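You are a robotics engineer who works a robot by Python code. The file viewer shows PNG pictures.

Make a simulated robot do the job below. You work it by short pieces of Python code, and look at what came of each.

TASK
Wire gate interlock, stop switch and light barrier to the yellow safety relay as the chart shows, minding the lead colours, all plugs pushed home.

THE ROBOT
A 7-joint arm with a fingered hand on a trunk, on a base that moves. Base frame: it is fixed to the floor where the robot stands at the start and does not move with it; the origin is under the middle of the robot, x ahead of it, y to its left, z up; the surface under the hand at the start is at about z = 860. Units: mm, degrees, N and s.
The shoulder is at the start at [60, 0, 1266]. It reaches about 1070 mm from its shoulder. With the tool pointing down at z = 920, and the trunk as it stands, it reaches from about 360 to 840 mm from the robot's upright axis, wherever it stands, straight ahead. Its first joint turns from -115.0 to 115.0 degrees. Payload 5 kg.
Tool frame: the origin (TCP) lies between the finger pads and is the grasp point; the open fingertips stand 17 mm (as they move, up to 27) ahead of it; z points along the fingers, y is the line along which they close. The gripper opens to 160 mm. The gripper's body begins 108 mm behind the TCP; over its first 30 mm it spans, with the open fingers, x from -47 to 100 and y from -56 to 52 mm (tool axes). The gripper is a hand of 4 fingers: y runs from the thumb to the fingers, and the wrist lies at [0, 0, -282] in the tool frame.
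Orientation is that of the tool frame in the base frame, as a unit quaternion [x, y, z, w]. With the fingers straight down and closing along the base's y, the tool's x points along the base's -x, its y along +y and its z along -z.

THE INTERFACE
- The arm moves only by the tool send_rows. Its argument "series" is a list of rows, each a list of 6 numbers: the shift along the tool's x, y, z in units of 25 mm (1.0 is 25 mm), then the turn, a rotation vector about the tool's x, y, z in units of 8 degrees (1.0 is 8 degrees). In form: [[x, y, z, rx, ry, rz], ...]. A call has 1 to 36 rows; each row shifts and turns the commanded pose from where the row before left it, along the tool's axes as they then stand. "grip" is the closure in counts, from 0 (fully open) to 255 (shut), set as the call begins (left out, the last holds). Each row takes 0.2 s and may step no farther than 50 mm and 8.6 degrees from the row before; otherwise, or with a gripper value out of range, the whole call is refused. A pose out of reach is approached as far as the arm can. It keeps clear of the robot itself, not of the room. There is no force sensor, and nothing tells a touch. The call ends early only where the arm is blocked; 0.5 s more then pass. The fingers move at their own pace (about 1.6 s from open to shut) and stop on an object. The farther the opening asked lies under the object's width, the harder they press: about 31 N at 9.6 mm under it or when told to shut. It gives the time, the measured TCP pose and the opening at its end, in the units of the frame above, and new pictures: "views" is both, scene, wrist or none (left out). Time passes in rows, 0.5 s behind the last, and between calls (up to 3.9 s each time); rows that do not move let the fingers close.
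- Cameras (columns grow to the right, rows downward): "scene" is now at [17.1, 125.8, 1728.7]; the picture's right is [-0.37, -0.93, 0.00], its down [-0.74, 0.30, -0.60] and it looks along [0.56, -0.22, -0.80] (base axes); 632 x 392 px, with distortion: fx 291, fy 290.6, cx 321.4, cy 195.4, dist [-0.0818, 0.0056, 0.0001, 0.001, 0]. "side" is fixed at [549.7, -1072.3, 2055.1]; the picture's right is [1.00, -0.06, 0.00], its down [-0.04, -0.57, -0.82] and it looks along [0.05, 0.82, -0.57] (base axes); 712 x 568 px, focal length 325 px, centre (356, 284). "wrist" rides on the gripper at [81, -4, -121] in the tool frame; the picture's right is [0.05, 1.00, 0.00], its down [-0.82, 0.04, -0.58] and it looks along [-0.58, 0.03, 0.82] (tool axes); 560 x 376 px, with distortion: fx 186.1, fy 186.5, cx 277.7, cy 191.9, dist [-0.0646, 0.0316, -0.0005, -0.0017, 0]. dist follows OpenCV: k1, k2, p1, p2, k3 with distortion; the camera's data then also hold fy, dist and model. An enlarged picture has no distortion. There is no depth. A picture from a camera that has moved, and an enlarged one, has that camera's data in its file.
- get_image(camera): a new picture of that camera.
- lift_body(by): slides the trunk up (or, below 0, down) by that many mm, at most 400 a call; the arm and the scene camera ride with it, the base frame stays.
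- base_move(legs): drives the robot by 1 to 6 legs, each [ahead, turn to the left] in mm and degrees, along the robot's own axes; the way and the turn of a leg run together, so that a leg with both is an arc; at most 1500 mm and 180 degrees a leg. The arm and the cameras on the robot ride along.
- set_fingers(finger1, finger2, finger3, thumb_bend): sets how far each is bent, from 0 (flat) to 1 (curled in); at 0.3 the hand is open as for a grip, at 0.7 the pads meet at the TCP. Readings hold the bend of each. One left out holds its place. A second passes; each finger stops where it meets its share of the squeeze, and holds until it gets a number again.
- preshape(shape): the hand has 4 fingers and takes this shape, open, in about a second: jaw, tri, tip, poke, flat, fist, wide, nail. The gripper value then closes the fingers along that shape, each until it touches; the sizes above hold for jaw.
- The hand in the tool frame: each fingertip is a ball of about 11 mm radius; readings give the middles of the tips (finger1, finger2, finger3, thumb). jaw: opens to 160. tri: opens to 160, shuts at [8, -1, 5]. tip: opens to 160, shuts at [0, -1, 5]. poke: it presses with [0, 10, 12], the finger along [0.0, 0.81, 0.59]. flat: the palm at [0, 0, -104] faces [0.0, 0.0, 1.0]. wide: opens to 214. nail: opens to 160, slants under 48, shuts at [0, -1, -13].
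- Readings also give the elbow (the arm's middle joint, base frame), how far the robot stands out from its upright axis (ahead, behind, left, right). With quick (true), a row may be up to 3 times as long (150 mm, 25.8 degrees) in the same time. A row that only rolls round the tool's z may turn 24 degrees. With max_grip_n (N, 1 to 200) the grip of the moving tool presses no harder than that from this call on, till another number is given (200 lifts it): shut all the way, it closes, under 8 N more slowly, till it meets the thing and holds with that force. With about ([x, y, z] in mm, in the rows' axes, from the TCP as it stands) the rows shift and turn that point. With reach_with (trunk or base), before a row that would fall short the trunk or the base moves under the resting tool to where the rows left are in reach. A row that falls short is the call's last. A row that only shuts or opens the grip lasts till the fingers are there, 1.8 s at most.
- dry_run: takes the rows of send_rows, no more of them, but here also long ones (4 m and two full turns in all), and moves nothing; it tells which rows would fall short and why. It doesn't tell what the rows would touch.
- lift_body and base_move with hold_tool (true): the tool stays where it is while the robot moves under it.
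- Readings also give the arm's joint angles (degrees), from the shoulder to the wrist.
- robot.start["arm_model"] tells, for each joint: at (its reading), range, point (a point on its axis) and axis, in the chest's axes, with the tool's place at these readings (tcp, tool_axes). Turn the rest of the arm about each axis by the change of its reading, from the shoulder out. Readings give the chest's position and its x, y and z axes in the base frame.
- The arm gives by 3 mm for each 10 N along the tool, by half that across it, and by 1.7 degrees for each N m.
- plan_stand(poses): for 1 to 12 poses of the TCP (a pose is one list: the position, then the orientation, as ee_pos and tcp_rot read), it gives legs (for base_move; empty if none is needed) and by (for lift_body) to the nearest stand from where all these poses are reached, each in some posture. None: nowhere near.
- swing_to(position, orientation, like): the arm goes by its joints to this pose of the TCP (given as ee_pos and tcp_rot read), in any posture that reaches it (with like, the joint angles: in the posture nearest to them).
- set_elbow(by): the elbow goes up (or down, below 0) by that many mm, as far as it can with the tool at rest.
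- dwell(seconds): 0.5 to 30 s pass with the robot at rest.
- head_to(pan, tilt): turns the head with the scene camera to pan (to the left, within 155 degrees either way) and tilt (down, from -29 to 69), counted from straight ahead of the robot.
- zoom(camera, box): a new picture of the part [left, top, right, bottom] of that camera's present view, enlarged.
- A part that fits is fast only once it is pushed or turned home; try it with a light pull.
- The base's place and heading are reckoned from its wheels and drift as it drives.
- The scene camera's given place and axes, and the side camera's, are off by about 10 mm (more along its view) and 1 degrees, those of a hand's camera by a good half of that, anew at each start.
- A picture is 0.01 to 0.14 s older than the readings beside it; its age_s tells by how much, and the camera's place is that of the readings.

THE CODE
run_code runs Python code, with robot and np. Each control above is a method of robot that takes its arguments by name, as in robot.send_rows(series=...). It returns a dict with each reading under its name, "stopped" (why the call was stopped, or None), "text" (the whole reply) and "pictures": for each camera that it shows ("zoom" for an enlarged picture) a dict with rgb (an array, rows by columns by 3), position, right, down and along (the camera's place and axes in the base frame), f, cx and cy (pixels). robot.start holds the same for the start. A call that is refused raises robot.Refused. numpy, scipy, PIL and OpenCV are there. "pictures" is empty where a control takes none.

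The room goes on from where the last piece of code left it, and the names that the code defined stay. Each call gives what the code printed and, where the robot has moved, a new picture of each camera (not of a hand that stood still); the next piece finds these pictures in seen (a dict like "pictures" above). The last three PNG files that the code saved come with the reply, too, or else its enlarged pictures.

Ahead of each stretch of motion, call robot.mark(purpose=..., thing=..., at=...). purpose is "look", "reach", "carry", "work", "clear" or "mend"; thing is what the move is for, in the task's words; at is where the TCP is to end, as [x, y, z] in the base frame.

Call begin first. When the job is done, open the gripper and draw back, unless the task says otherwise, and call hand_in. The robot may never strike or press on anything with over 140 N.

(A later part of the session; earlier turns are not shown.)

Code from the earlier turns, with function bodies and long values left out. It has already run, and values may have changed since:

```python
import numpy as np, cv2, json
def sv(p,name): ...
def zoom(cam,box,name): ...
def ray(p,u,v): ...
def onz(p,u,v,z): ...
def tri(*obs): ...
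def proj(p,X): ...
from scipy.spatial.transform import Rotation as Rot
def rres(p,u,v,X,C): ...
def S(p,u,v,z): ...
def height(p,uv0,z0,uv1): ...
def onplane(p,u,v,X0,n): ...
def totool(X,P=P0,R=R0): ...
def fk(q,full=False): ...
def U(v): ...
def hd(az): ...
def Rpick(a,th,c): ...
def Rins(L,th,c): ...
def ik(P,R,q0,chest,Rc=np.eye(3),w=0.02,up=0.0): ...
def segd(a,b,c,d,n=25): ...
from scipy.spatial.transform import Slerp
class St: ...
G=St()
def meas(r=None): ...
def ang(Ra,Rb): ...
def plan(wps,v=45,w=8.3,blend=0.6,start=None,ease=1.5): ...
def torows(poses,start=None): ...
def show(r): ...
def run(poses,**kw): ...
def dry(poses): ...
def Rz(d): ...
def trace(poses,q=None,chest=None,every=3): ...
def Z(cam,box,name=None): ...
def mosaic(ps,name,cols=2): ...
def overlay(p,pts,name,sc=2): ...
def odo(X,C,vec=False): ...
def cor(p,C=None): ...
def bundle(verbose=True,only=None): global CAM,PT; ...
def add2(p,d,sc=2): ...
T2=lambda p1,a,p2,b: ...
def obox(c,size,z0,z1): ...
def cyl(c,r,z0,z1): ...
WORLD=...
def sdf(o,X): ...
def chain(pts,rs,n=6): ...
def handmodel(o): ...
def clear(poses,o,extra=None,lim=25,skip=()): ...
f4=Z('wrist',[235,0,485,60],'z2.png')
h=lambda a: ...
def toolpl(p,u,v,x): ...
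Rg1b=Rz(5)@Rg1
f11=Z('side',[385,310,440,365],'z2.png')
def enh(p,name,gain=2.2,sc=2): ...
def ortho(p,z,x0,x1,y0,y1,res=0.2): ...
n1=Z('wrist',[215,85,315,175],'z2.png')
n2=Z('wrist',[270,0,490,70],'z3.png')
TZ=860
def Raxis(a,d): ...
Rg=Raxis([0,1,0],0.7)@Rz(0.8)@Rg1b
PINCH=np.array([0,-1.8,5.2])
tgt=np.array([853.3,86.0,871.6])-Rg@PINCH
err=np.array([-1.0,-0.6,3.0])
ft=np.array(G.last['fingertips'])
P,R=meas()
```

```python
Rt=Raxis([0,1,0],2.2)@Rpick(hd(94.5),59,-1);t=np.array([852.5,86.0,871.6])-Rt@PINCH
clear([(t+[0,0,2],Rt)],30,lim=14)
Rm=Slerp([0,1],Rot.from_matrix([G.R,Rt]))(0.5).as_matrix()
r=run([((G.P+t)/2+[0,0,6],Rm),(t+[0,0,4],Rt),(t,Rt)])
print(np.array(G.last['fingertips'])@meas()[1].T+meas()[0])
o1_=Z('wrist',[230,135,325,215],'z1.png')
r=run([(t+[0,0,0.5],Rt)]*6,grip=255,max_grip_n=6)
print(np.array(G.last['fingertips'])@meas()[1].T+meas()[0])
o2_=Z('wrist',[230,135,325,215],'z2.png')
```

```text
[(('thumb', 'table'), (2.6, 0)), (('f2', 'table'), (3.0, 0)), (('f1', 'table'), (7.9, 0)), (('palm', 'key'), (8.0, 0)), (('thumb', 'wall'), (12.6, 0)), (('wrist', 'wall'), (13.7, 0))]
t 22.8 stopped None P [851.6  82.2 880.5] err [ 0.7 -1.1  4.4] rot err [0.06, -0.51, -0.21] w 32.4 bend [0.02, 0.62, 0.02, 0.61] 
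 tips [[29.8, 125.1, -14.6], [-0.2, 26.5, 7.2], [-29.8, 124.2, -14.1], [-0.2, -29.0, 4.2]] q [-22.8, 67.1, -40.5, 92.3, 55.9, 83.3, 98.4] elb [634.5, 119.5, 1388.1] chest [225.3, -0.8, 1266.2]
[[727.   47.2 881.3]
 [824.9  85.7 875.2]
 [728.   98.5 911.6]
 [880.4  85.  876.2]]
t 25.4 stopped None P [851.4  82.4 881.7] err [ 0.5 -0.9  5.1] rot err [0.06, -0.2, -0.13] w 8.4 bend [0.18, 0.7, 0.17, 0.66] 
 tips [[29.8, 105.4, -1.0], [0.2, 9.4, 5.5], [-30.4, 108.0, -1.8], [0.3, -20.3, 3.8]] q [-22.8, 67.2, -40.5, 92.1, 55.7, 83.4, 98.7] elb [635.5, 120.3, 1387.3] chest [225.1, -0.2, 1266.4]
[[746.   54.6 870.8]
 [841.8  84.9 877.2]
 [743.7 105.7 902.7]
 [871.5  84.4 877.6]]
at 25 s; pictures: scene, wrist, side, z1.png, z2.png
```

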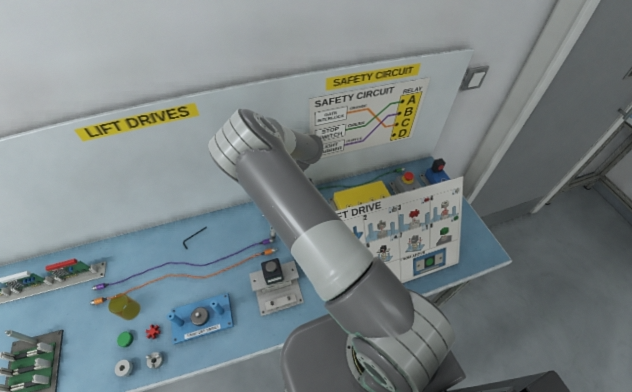

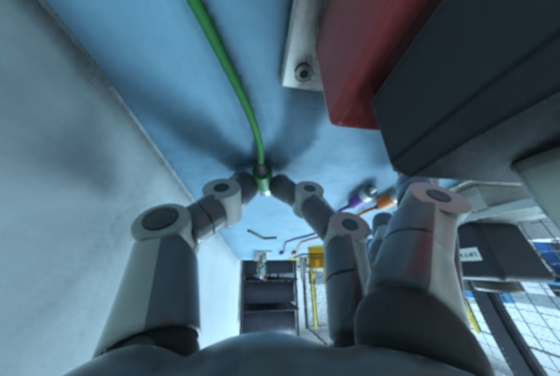

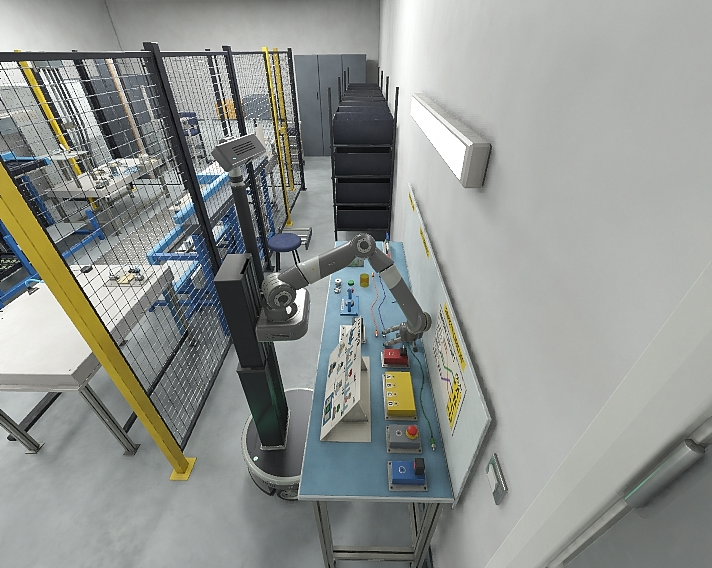

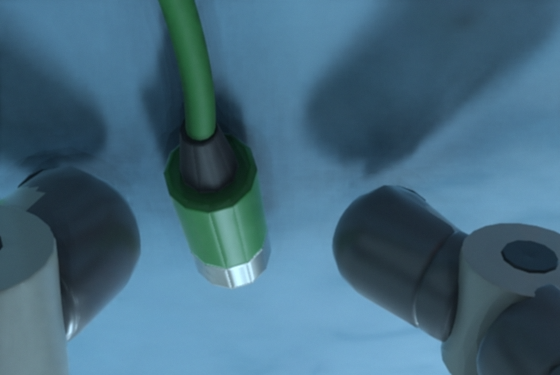

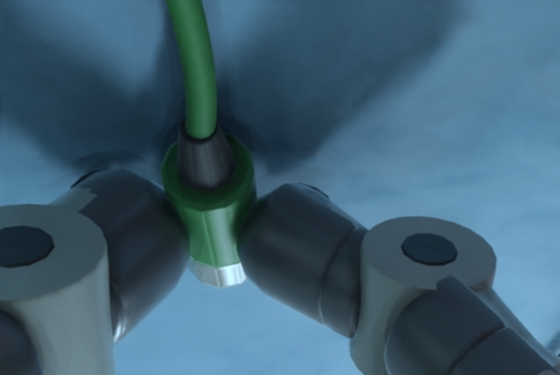

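```python
r=run([(G.P+[0,0,d],G.R) for d in(6,14,22,30,38)])
print(np.array(G.last['fingertips'])@meas()[1].T+meas()[0])
o2_=Z('wrist',[230,125,325,215],'z2.png')
```

```text
t 27.0 stopped None P [850.2  83.2 915.4] err [-0.7 -0.1  0.8] rot err [-0.1, 0.11, -0.04] w 0.4 bend [0.04, 0.71, 0.05, 0.7] 
 tips [[29.3, 121.9, -12.6], [-0.5, 7.3, 6.4], [-30.3, 121.2, -12.5], [-0.3, -12.0, 3.2]] q [-23.9, 63.3, -41.8, 93.8, 52.2, 85.0, 100.1] elb [625.1, 122.6, 1412.6] chest [226.0, -0.7, 1264.7]
[[728.8  49.3 916.1]
 [842.6  86.8 910.5]
 [729.8 100.5 946.6]
 [862.   85.3 912.3]]
at 27 s; pictures: scene, wrist, side, z2.png
```

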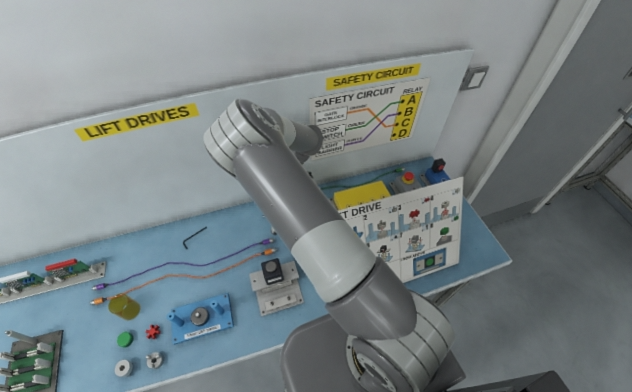

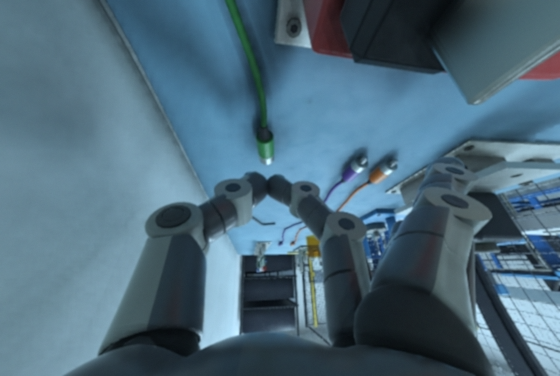

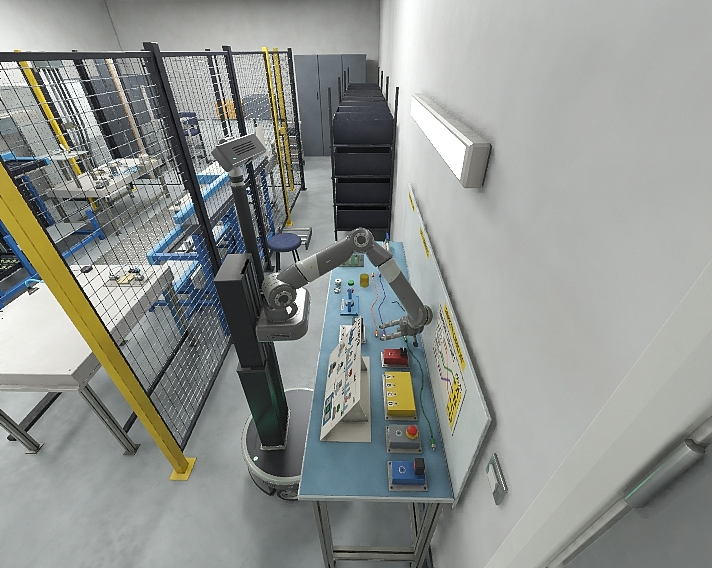

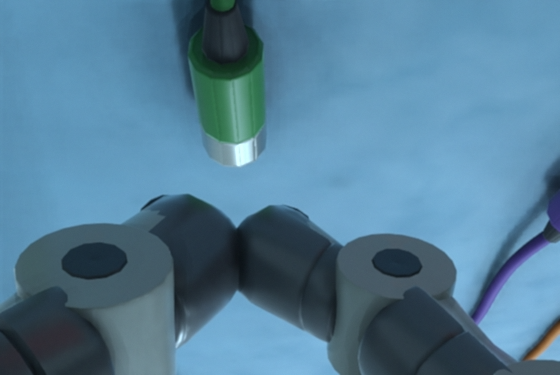

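```python
robot.mark(purpose='mend',thing='green plug, taken with the nail pinch',at=[853,90,862])
Rn=Rpick(hd(96),66,-1)
pa=plan([([815,88,945],Rn)],v=25,w=4);clear(pa[-1:],160,lim=25)
r=run(pa,grip=150,max_grip_n=200)
r=robot.preshape(shape='nail');print(r['bend'],r['fingertips'],r['gripper_width'])
r=run(plan([([845,90,915],Rn)],v=10,w=4),grip=207)
o1_=Z('wrist',[215,125,345,235],'z1.png')
o2_=Z('wrist',[110,150,400,330],'z2.png')
o3_=Z('side',[385,305,440,355],'z3.png')
```

```text
[(('thumb', 'wall'), (19.9, 0))]
t 28.3 stopped None P [812.8  88.2 944.2] err [-2.2  0.2 -0.8] rot err [0.09, -0.19, 0.26] w 65.3 bend [0.02, 0.54, 0.01, 0.54] 
 tips [[30.8, 124.2, -15.7], [-0.1, 42.8, 6.5], [-30.3, 125.2, -15.5], [-0.3, -44.6, 4.1]] q [-33.0, 56.0, -46.7, 105.1, 53.1, 77.0, 100.6] elb [583.3, 156.3, 1456.8] chest [226.1, -0.7, 1264.6]
[0.02, 0.31, 0.01, 0.31] [[30.8, 124.2, -15.7], [0.3, 89.0, 6.8], [-30.3, 125.2, -15.5], [0.3, -90.1, 4.9]] 159.6
t 30.9 stopped None P [842.   88.1 915.3] err [-3.  -1.9  0.3] rot err [0.1, -0.02, 0.21] w 68.7 bend [0.02, 0.62, 0.01, 0.48] 
 tips [[30.8, 124.2, -15.7], [-0.5, 34.3, -10.1], [-30.3, 125.2, -15.5], [-0.1, -54.8, 4.3]] q [-30.8, 62.1, -45.6, 98.0, 55.0, 78.4, 101.6] elb [605.2, 155.6, 1426.6] chest [225.9, -0.4, 1265.1]
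at 31 s; pictures: scene, wrist, side, z1.png, z2.png, z3.png
```

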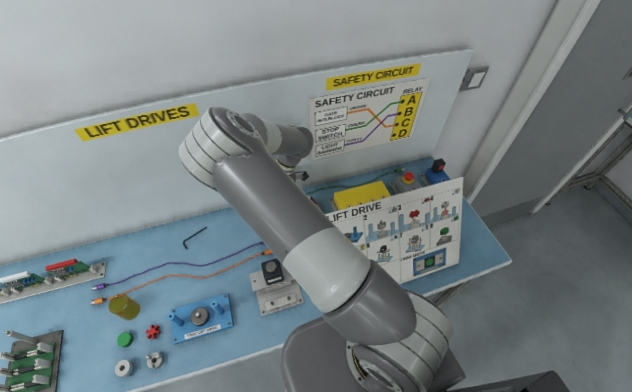

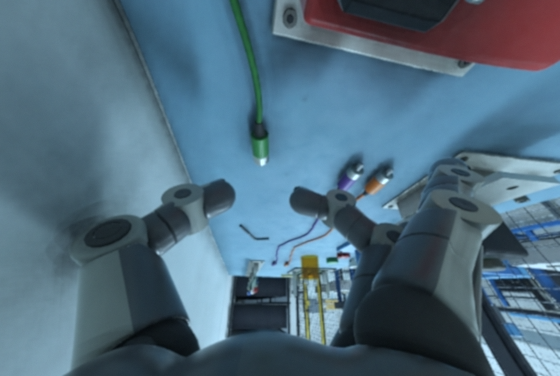

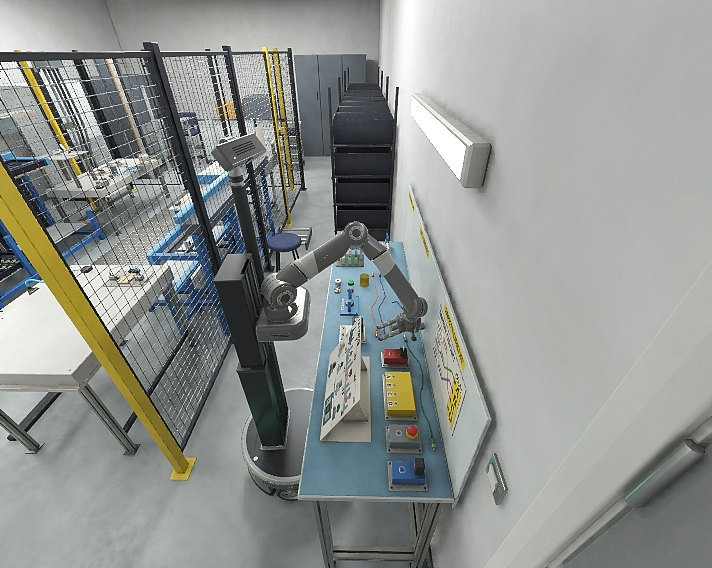

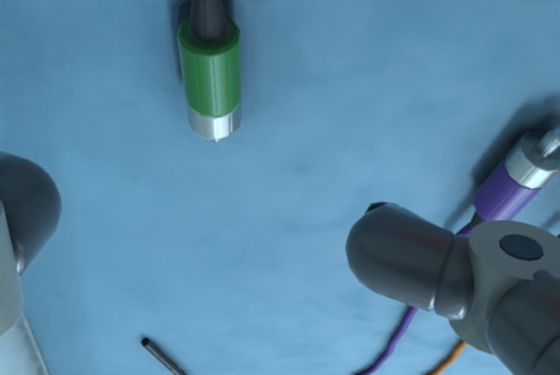

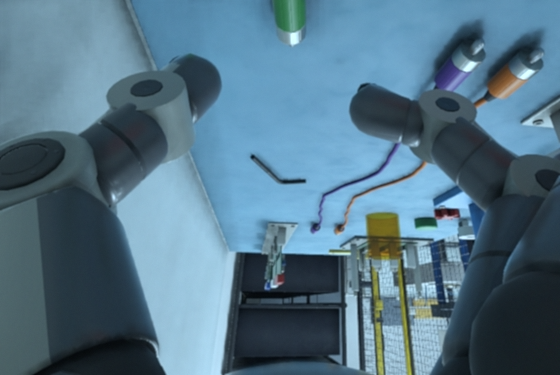

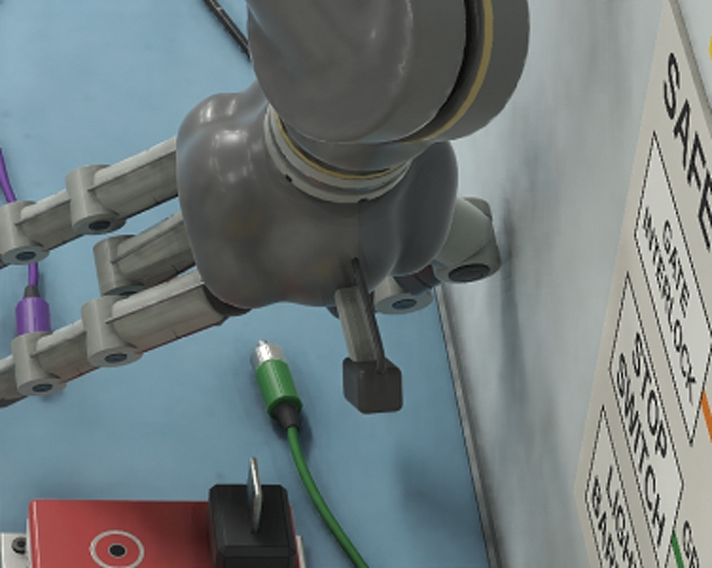

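```python
o1_=Z('wrist',[195,155,335,245],'z1.png')
o2_=Z('wrist',[60,150,420,330],'z2.png')
o3_=Z('side',[385,305,440,355],'z3.png')
print(robot.dry_run(series=[[0,0,0,0,0,0]])['text'])
```

```text
every row is in reach
fingertips at the last pose, as now bent (base frame): [[722.0, 50.0, 917.0], [818.0, 84.0, 926.0], [718.0, 105.0, 941.0], [874.0, 85.0, 928.0]]
at 32 s; pictures: scene, wrist, side, z1.png, z2.png, z3.png
```

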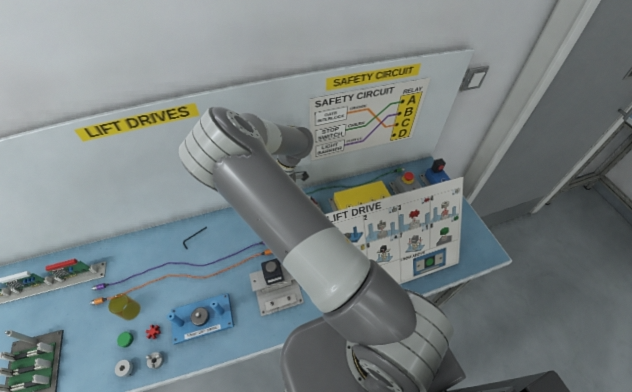

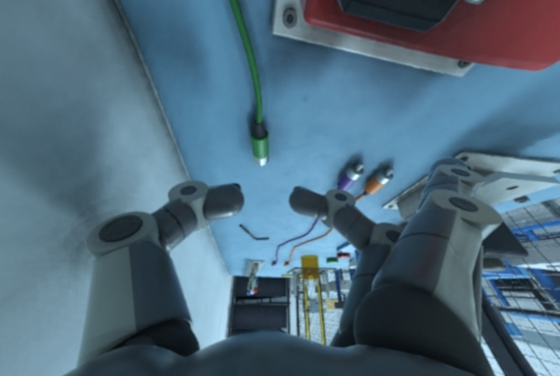

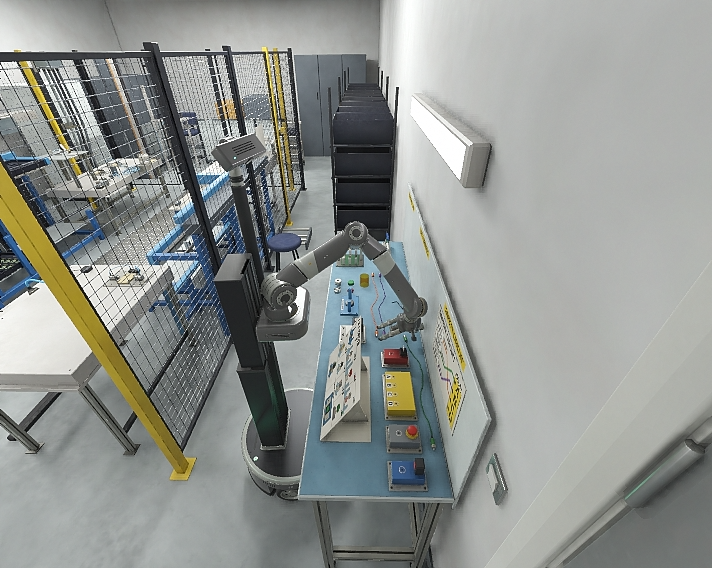

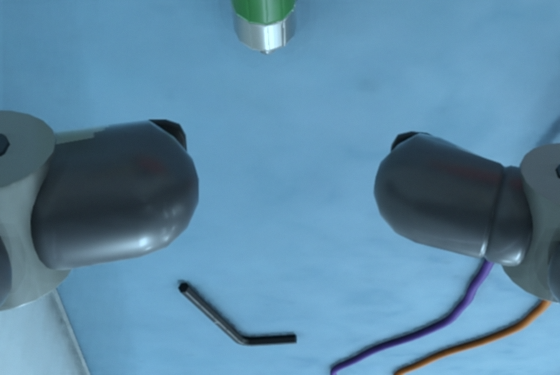

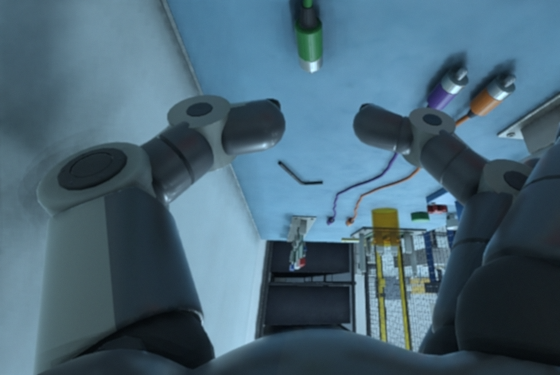

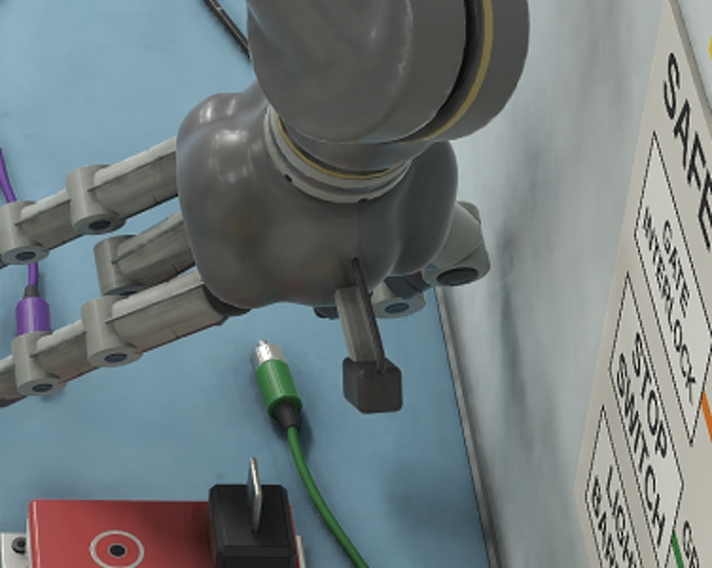

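```python
P,R=meas()
for n,(p,u,v,x) in dict(tmid=(o2_,92,170,16),tout=(o2_,38,190,14),tdist=(o2_,199,110,14),fmid=(o2_,516,180,14),fdist=(o2_,432,119,13),ttip=(o1_,140,187,0),ftip=(o1_,425,186,0),tnail=(o1_,180,126,4),fnail=(o1_,397,137,4)).items(): print(n,toolpl(p,u,v,x))
print('side knuckle',onplane(o3_,490,250,P+R@[0,-68,-62],np.array([0,1.,0])),'wrist',onplane(o3_,529,30,P+R@[0,0,-282],np.array([0,1.,0])),P+R@[0,0,-282])
_hm=handmodel
def handmodel(o,nail=True):
    H=_hm(o)
    if nail and o<50:
        t=o/2+11.5;m=np.interp(t,[11,28,35],[59,68,71]);d=t+26
        H['f2']=chain([(0,t-1,-12.5),(0,d-1,-24),(0,m,-62),(0,38,-106)],[11,13,14.5,15])+[(np.array([x,t-9,-1.5]),1.5) for x in(-4,4)]
        H['thumb']=chain([(0,-t-1,-14),(0,-d-1,-25),(0,-m,-63),(0,-38,-106)],[12,13,14.5,15])+[(np.array([x,-t+8,-1.5]),1.5) for x in(-4,4)]
    return H
q1=Z('wrist',[215,100,305,180],'z1.png')
```

```text
tmid [ 16.  -69.7 -62.2]
tout [ 14.  -81.2 -68.5]
tdist [ 14.  -52.  -25.8]
fmid [ 14.   65.3 -59.7]
fdist [ 13.   47.3 -24.7]
ttip [  0.  -28.8 -15.9]
ftip [ -0.   24.1 -12.5]
tnail [  4.  -23.6  -1.1]
fnail [ 4.  19.3 -2. ]
side knuckle [933.2  66.2 966.1] wrist [ 904.6  -26.9 1167. ] [ 847.6  -26.9 1172.7]
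at 32 s; pictures: z1.png
```

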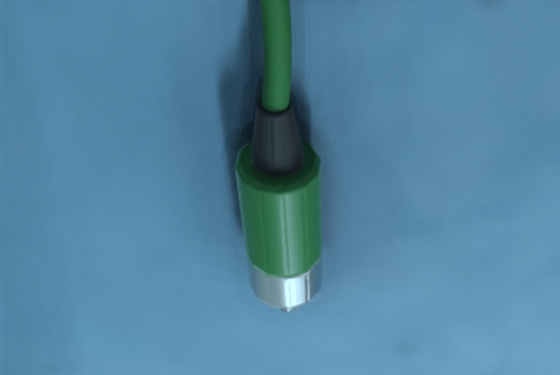

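```python
zc=868
re=S(q1,276,108,zc);b=S(q1,278,166,zc);fr=S(q1,288,283,zc);ax=U(fr-re);print(re,b,fr,np.degrees(np.arctan2(ax[1],ax[0])))
NP=np.array([0,-1,-13.2])
def Rgrasp(az,th,roll=2.7):
    a=np.array([np.cos(np.radians(az)),np.sin(np.radians(az)),0]);return Raxis(a,roll)@Rpick(a,th,-1)
Rn=Rgrasp(92.5,68)
pin=b+9*ax;pin[0]=844.5;pin[2]=875.0
t=pin-Rn@NP;print(t);clear([(t,Rn)],42,lim=14)
e=meas()[0]-G.P;print(e)
r=run(plan([(t+[1,1,15],Rn),(t+[1,1,-0.8],Rn)],v=14,w=4),grip=188)
print(np.array(G.last['fingertips'])@meas()[1].T+meas()[0])
o1_=Z('wrist',[195,140,335,235],'z1.png')
o3_=Z('side',[385,305,440,355],'z3.png')
```

```text
[854.   62.6 868. ] [853.4  75.6 868. ] [850.5 108.7 868. ] 94.43098748877955
[842.7  89.5 862.8]
[(('f1', 'table'), (-1.1, 0)), (('thumb', 'table'), (0.1, 0)), (('f2', 'table'), (2.3, 0)), (('thumb', 'wall'), (6.0, 0)), (('cam', 'keyblock'), (13.4, 0))]
[-3.  -1.9  0.3]
t 33.4 stopped None P [843.4  89.1 862.8] err [-0.3 -1.4  0.8] rot err [-0.16, -0.13, -0.01] w 41.1 bend [0.02, 0.64, 0.01, 0.5] 
 tips [[29.0, 122.2, -12.9], [-0.4, 31.4, -12.1], [-30.3, 125.2, -15.5], [-0.8, -33.8, -13.9]] q [-30.2, 68.4, -44.0, 93.7, 56.5, 76.6, 104.8] elb [620.1, 162.8, 1381.7] chest [225.8, -0.6, 1265.2]
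[[722.9  52.1 869.5]
 [812.8  83.6 875.6]
 [718.6 106.1 894.1]
 [877.9  86.2 874.5]]
at 33 s; pictures: scene, wrist, side, z1.png, z3.png
```

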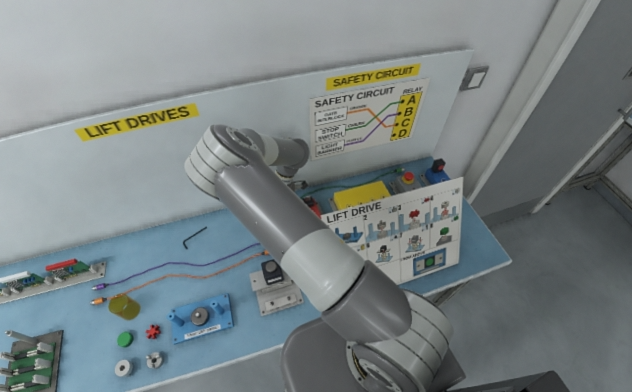

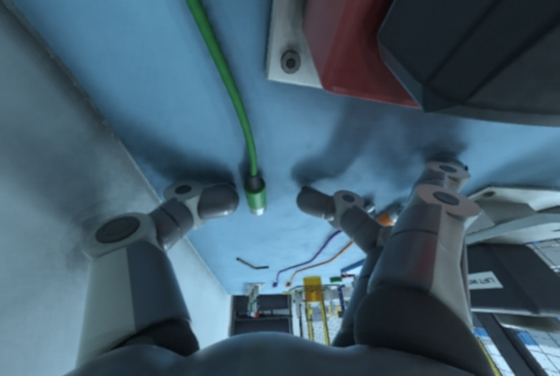

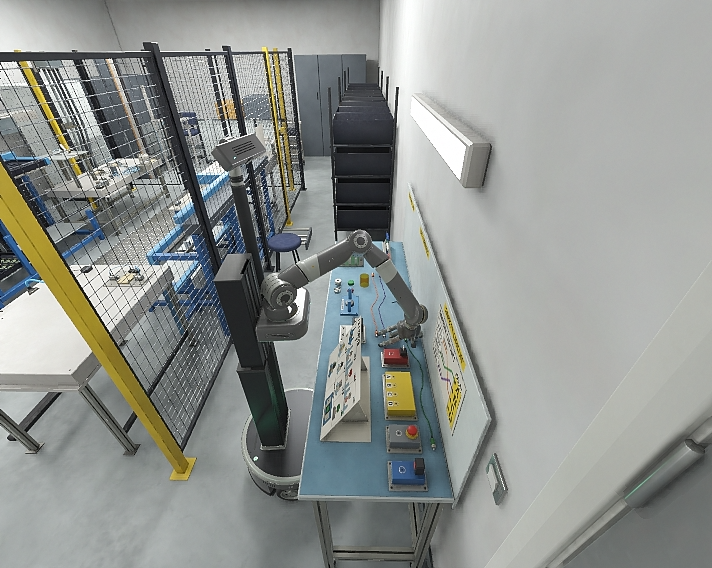

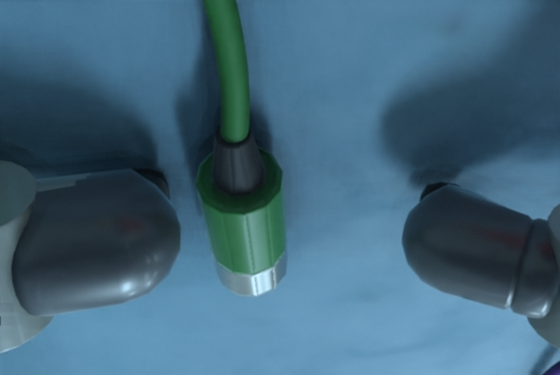

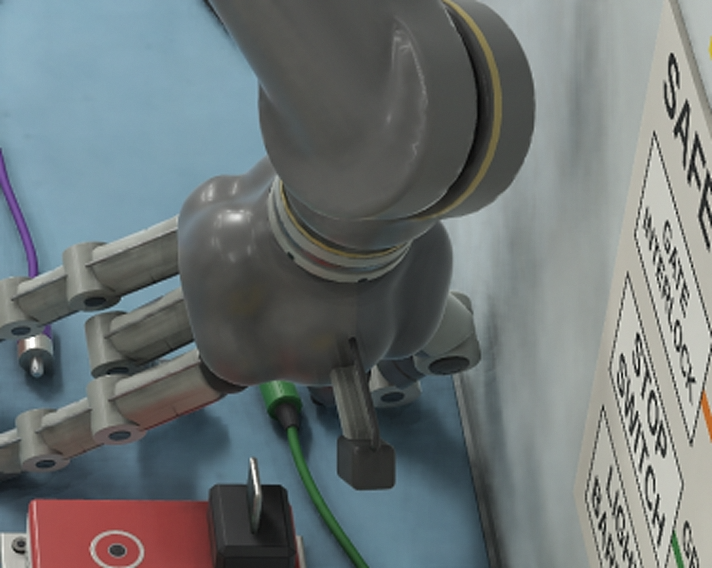

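```python
Pq=G.P.copy();u_=hd(0)
r=run([(Pq,Rn),(Pq+1.5*u_,Rn),(Pq+3*u_,Rn),(Pq+4*u_,Rn)]+[(Pq+4*u_,Rn)]*5,grip=243)
print(np.array(G.last['fingertips'])@meas()[1].T+meas()[0])
o1_=Z('wrist',[225,155,315,230],'z1.png')
```

```text
t 36.5 stopped None P [845.4  89.6 865.3] err [-2.3 -0.6  3.3] rot err [-0.19, 1.04, -0.12] w 8.2 bend [0.08, 0.74, 0.19, 0.57] 
 tips [[30.2, 117.2, -7.3], [0.1, 12.0, -12.1], [-30.3, 103.7, 0.0], [-0.7, -20.1, -13.8]] q [-30.0, 68.8, -44.3, 92.1, 54.8, 77.9, 106.3] elb [619.1, 160.1, 1379.7] chest [224.2, -1.1, 1267.4]
[[729.5  54.  868.5]
 [834.4  84.5 877.3]
 [741.6 113.4 883.3]
 [866.5  86.  877. ]]
at 36 s; pictures: scene, wrist, side, z1.png
```

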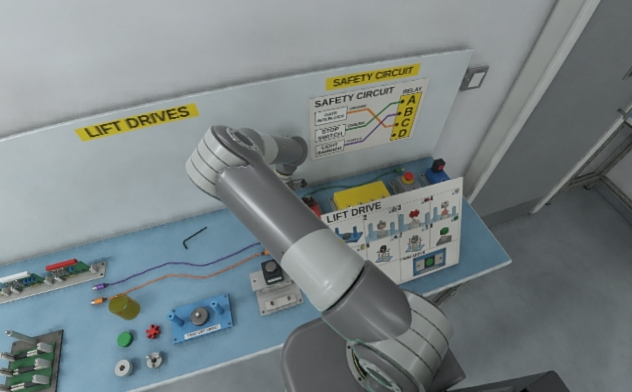

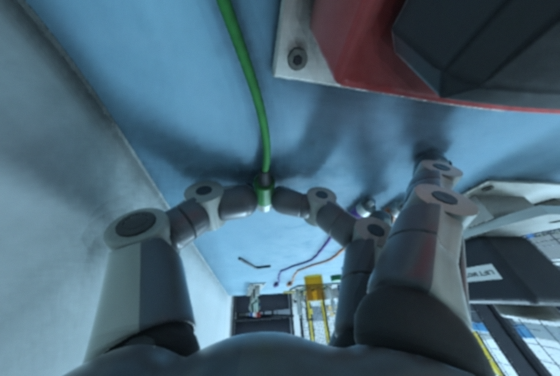

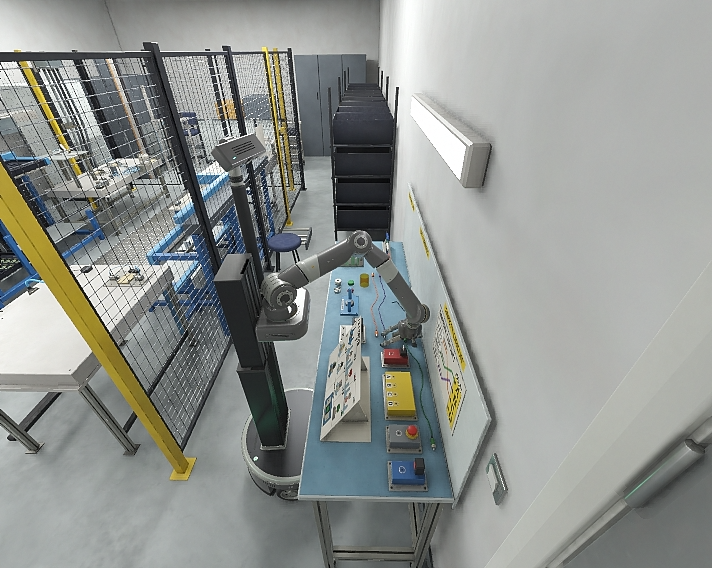

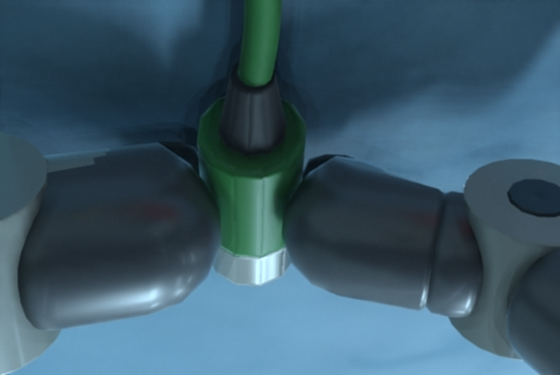

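```python
robot.mark(purpose='carry',thing='green lead, out from behind the boxes and to relay socket A',at=[752,-172,935])
r=run([(G.P+[0,0,d],G.R) for d in(6,14,22,30,40,50)])
print(np.array(G.last['fingertips'])@meas()[1].T+meas()[0])
o1_=Z('wrist',[225,150,315,230],'z1.png')
o3_=Z('side',[385,305,440,355],'z3.png')
```

```text
t 38.2 stopped None P [848.   88.  910.7] err [ 0.3 -2.2 -1.3] rot err [-0.01, 0.06, -0.15] w 6.9 bend [0.02, 0.73, 0.02, 0.59] 
 tips [[30.0, 124.3, -13.7], [-0.1, 14.1, -11.5], [-30.4, 124.0, -13.7], [0.2, -16.6, -13.4]] q [-31.3, 63.5, -46.2, 94.7, 51.4, 79.3, 106.7] elb [607.9, 161.8, 1415.9] chest [225.5, -0.3, 1267.0]
[[725.4  50.  918.2]
 [834.6  83.2 922.1]
 [724.5 106.  940.7]
 [865.4  83.5 922.2]]
at 38 s; pictures: scene, wrist, side, z1.png, z3.png
```

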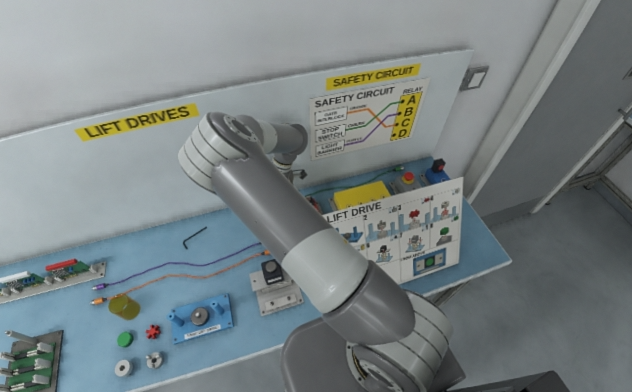

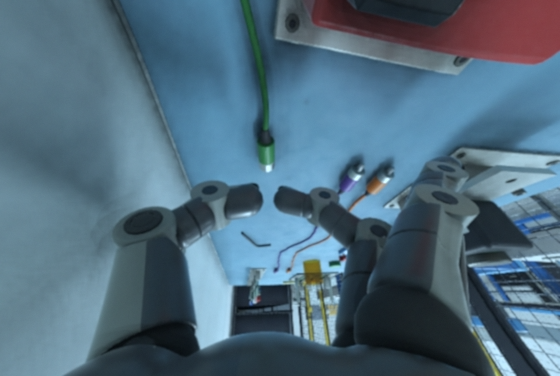

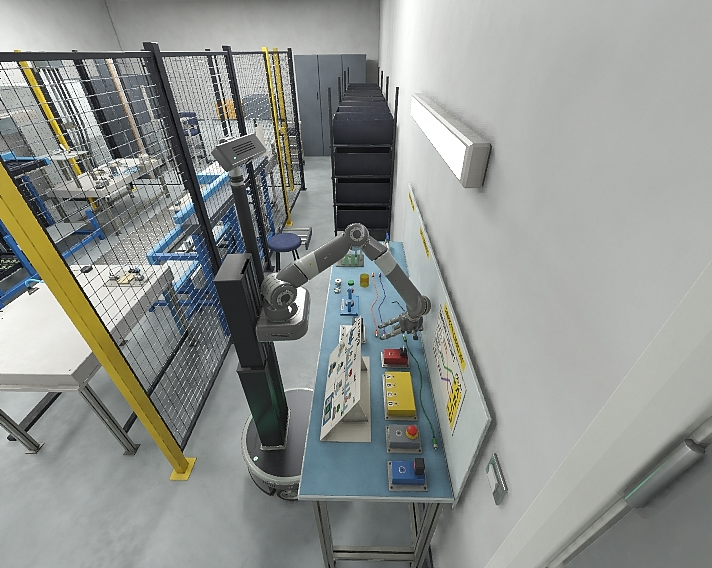

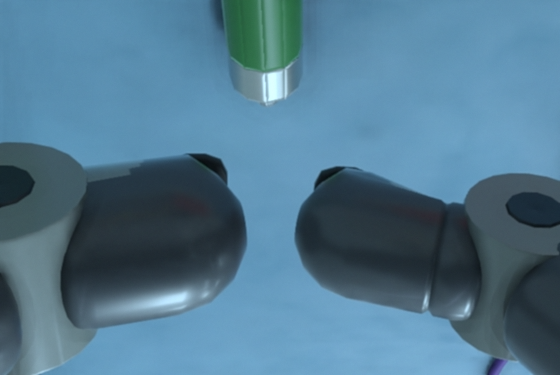

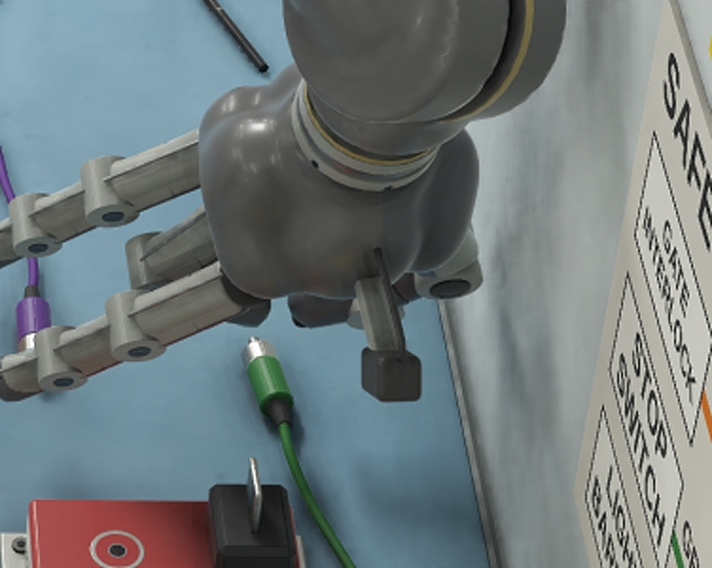

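```python
TZ=859.5;WORLD['table']=obox((700,200),(900,1700),800,TZ)
q1=Z('wrist',[220,105,310,185],'z1.png');q2=Z('wrist',[315,140,415,215],'z2.png');overlay(q2,PT,'z2.png')
```

```text
at 38 s; pictures: z1.png, z2.png
```

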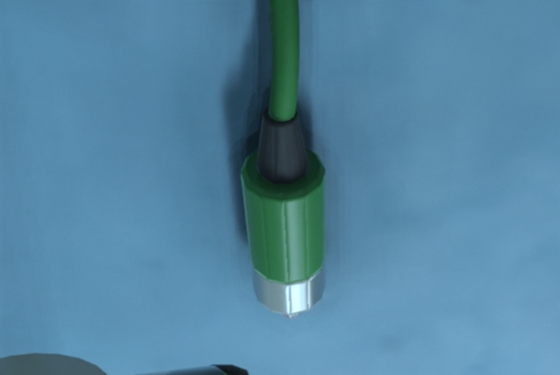

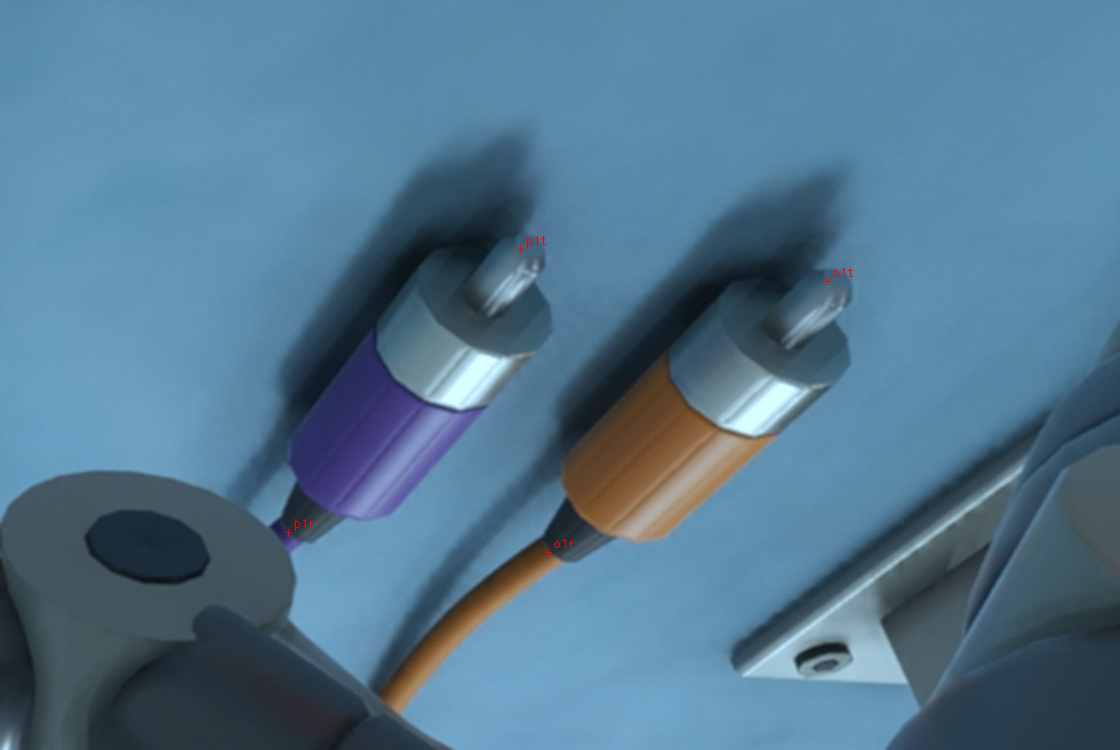

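```python
zc=867.5
re=S(q1,284,118,zc);b=S(q1,283,174,zc);fr=S(q1,289,291,zc);ax=U(fr-re);print(re,b,fr,np.degrees(np.arctan2(ax[1],ax[0])))
def plugbox(t,r_):
    a=U((t-r_)*[1,1,0]);c=t-a*26;return ('box',np.r_[c[:2],867.5],np.array([16,8,8.]),np.stack([a,np.cross([0,0,1.],a),[0,0,1.]],1))
EX={'p1':plugbox(PT['p1t'],PT['p1r']),'o1':plugbox(PT['o1t'],PT['o1r'])}
_hm2=handmodel;SQ=[False]
def handmodel(o,nail=True):
    H=_hm2(o,nail)
    if SQ[0]:
        for n,x in(('f1',30),('f3',-30)): H[n]=chain([(x,104,0),(x,93,-28),(x,73,-63),(x,38,-108)],[12,15,16,16])
    return H
for az,x in((97,838),(100,838),(100,842)):
    Rn=Rgrasp(az,84,6.0);pin=b+13*ax;t=np.array([x,pin[1]-(pin[0]-x)*np.tan(np.radians(az-90)),863.])
    print(az,x,t);SQ[0]=False;clear([(t,Rn)],44,EX,lim=12);SQ[0]=True;clear([(t-[0,0,1.2],Rn)],12,EX,lim=12)
SQ[0]=False
```

```text
[849.7  65.6 867.5] [849.3  78.7 867.5] [846.4 112.9 867.5] 93.95073063840884
97 838 [838.   90.4 863. ]
[(('thumb', 'table'), (0.4, 0)), (('f2', 'table'), (5.6, 0)), (('f3', 'o1'), (8.3, 0)), (('thumb', 'wall'), (9.0, 0))]
[(('f3', 'p1'), (-4.4, 0)), (('f1', 'table'), (-1.9, 0)), (('thumb', 'table'), (0.9, 0)), (('f2', 'table'), (2.8, 0)), (('f3', 'o1'), (3.0, 0)), (('f3', 'table'), (4.3, 0))]
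100 838 [838.   89.8 863. ]
[(('thumb', 'table'), (0.4, 0)), (('f2', 'table'), (5.6, 0)), (('thumb', 'wall'), (9.4, 0))]
[(('f1', 'table'), (-1.9, 0)), (('f3', 'p1'), (-0.3, 0)), (('thumb', 'table'), (0.9, 0)), (('f2', 'table'), (2.8, 0)), (('f3', 'table'), (4.3, 0)), (('f3', 'o1'), (5.6, 0))]
100 842 [842.   90.6 863. ]
[(('thumb', 'table'), (0.4, 0)), (('thumb', 'wall'), (5.5, 0)), (('f2', 'table'), (5.6, 0)), (('wrist', 'wall'), (8.2, 0)), (('f3', 'o1'), (11.8, 0))]
[(('f3', 'p1'), (-2.4, 0)), (('f1', 'table'), (-1.9, 0)), (('thumb', 'table'), (0.9, 0)), (('f2', 'table'), (2.8, 0)), (('f3', 'table'), (4.3, 0)), (('wrist', 'wall'), (8.2, 0)), (('f3', 'o1'), (8.4, 0))]
at 38 s; pictures: none, as the robot has not moved
```

```python
robot.mark(purpose='mend',thing='green plug, taken with the nail pinch from straight above',at=[838,87,862])
Rn=Rgrasp(99,85,6.5);t=np.array([838.,87.0,863.0])
pa=plan([(t+[0,0,22],Rn),(t,Rn)],v=14,w=5);clear(pa,44,EX,lim=9)
r=run(pa,grip=185)
print(np.array(G.last['fingertips'])@meas()[1].T+meas()[0])
A1=Z('wrist',[195,140,335,235],'z1.png')
r=run([(t+[1,0,-0.7],Rn),(t+[2,0,-1.5],Rn),(t+[2,0,-2.2],Rn)],grip=219)
print(np.array(G.last['fingertips'])@meas()[1].T+meas()[0])
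A2=Z('wrist',[225,150,315,230],'z2.png')
```

```text
[(('thumb', 'table'), (0.3, 6)), (('thumb', 'wall'), (1.2, 0)), (('f2', 'table'), (5.9, 6))]
t 40.3 stopped None P [837.6  84.1 863.4] err [-0.4 -2.9  0.4] rot err [0.01, -0.14, 0.06] w 46.3 bend [0.03, 0.63, 0.01, 0.47] 
 tips [[30.4, 122.0, -11.6], [0.1, 31.3, -11.0], [-30.2, 124.6, -15.6], [-0.6, -35.5, -14.5]] q [-41.1, 71.1, -50.8, 91.1, 46.2, 71.6, 116.5] elb [588.4, 222.3, 1367.7] chest [225.3, -0.4, 1267.0]
[[723.8  34.3 885.8]
 [808.2  78.3 877.8]
 [712.8  93.3 895.3]
 [874.1  89.3 873.9]]
t 41.3 stopped None P [838.8  85.9 860.6] err [-1.2 -1.1 -0.2] rot err [0.17, -0.29, -0.04] w 25.1 bend [0.04, 0.7, 0.01, 0.53] 
 tips [[30.4, 120.0, -11.3], [0.1, 20.6, -11.8], [-30.2, 124.6, -15.6], [-0.2, -26.9, -13.6]] q [-40.9, 71.4, -50.7, 90.7, 46.4, 71.5, 116.6] elb [590.5, 222.4, 1365.1] chest [225.2, -0.3, 1267.0]
[[726.8  36.5 882. ]
 [820.   81.8 874.5]
 [713.9  95.2 892.2]
 [866.8  89.3 871.2]]
at 41 s; pictures: scene, wrist, side, z1.png, z2.png
```

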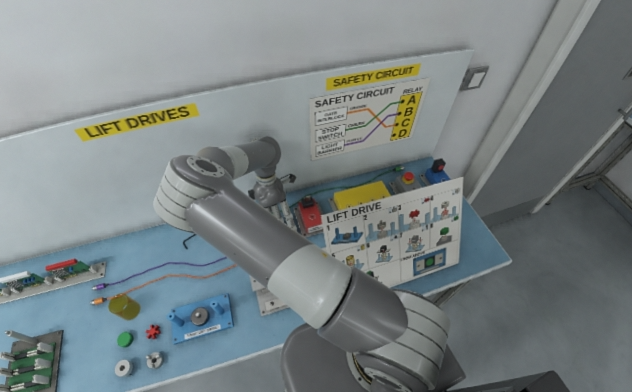

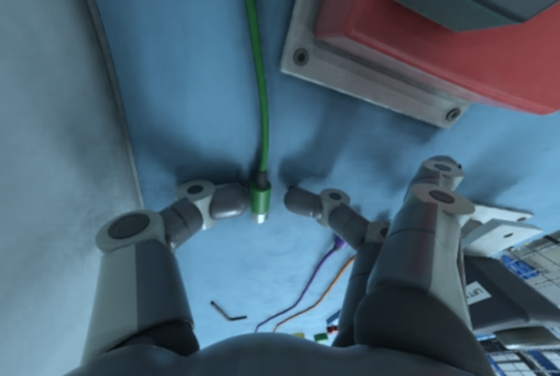

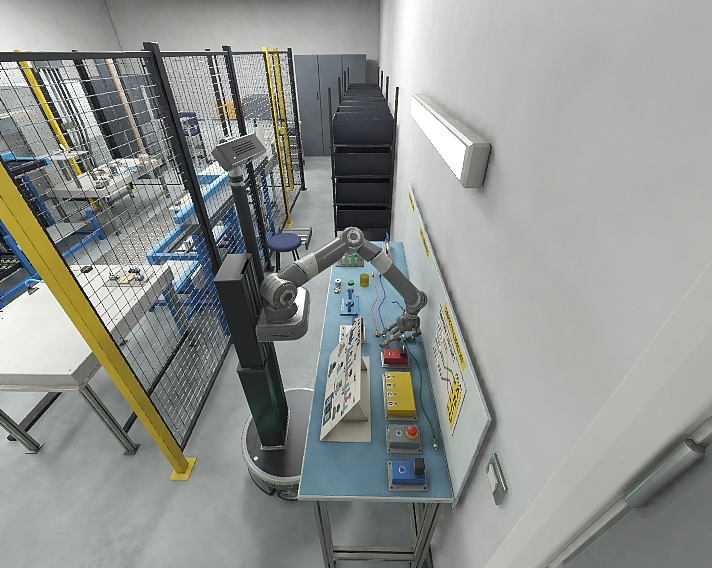

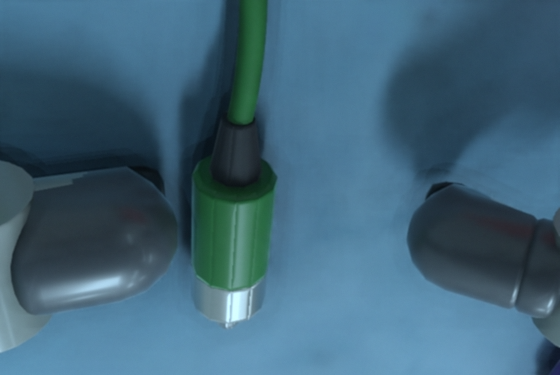

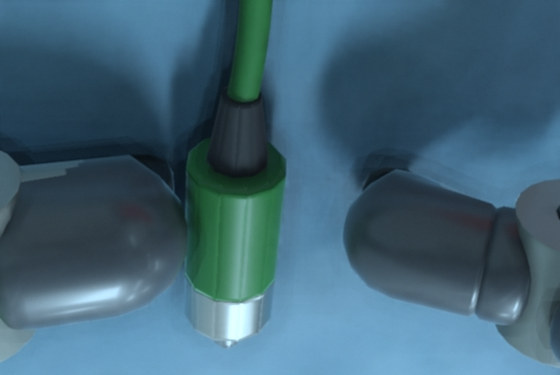

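```python
A2=Z('wrist',[225,150,315,230],'z1.png');B2=Z('wrist',[270,25,350,90])
r=run([(G.P+[0.7,0,-2.5],Rn)])
print(np.array(G.last['fingertips'])@meas()[1].T+meas()[0])
A3=Z('wrist',[225,150,315,230],'z2.png');B3=Z('wrist',[270,25,350,90])
def shift(a,b):
    g=lambda p:cv2.cvtColor(p['rgb'],cv2.COLOR_RGB2GRAY).astype(np.float32)
    return cv2.phaseCorrelate(g(a),g(b),cv2.createHanningWindow(g(a).shape[::-1],cv2.CV_32F))
print(shift(B2,B3),proj(cor(B2),PT['rs1']),proj(cor(B3),PT['rs1']));mosaic([B2,B3],'z3.png')
```

```text
t 42.0 stopped None P [839.8  85.6 860.5] err [-0.9 -1.4  2.2] rot err [0.17, -0.29, -0.04] w 20.4 bend [0.01, 0.7, 0.02, 0.55] 
 tips [[29.5, 124.7, -15.2], [0.1, 20.6, -11.8], [-29.9, 124.3, -15.1], [0.2, -22.0, -15.6]] q [-41.4, 72.1, -51.5, 90.5, 47.0, 72.4, 116.2] elb [584.6, 222.7, 1359.5] chest [225.4, -1.0, 1264.0]
[[723.5  36.1 886.4]
 [821.   81.5 874.4]
 [715.2  94.7 891.5]
 [863.3  87.7 873.6]]
((9.495885390309923, 0.66673749241113), 0.8568069792853461) [[220.1 174.2]] [[240.6 169.3]]
at 42 s; pictures: scene, wrist, side, z1.png, z2.png, z3.png
```

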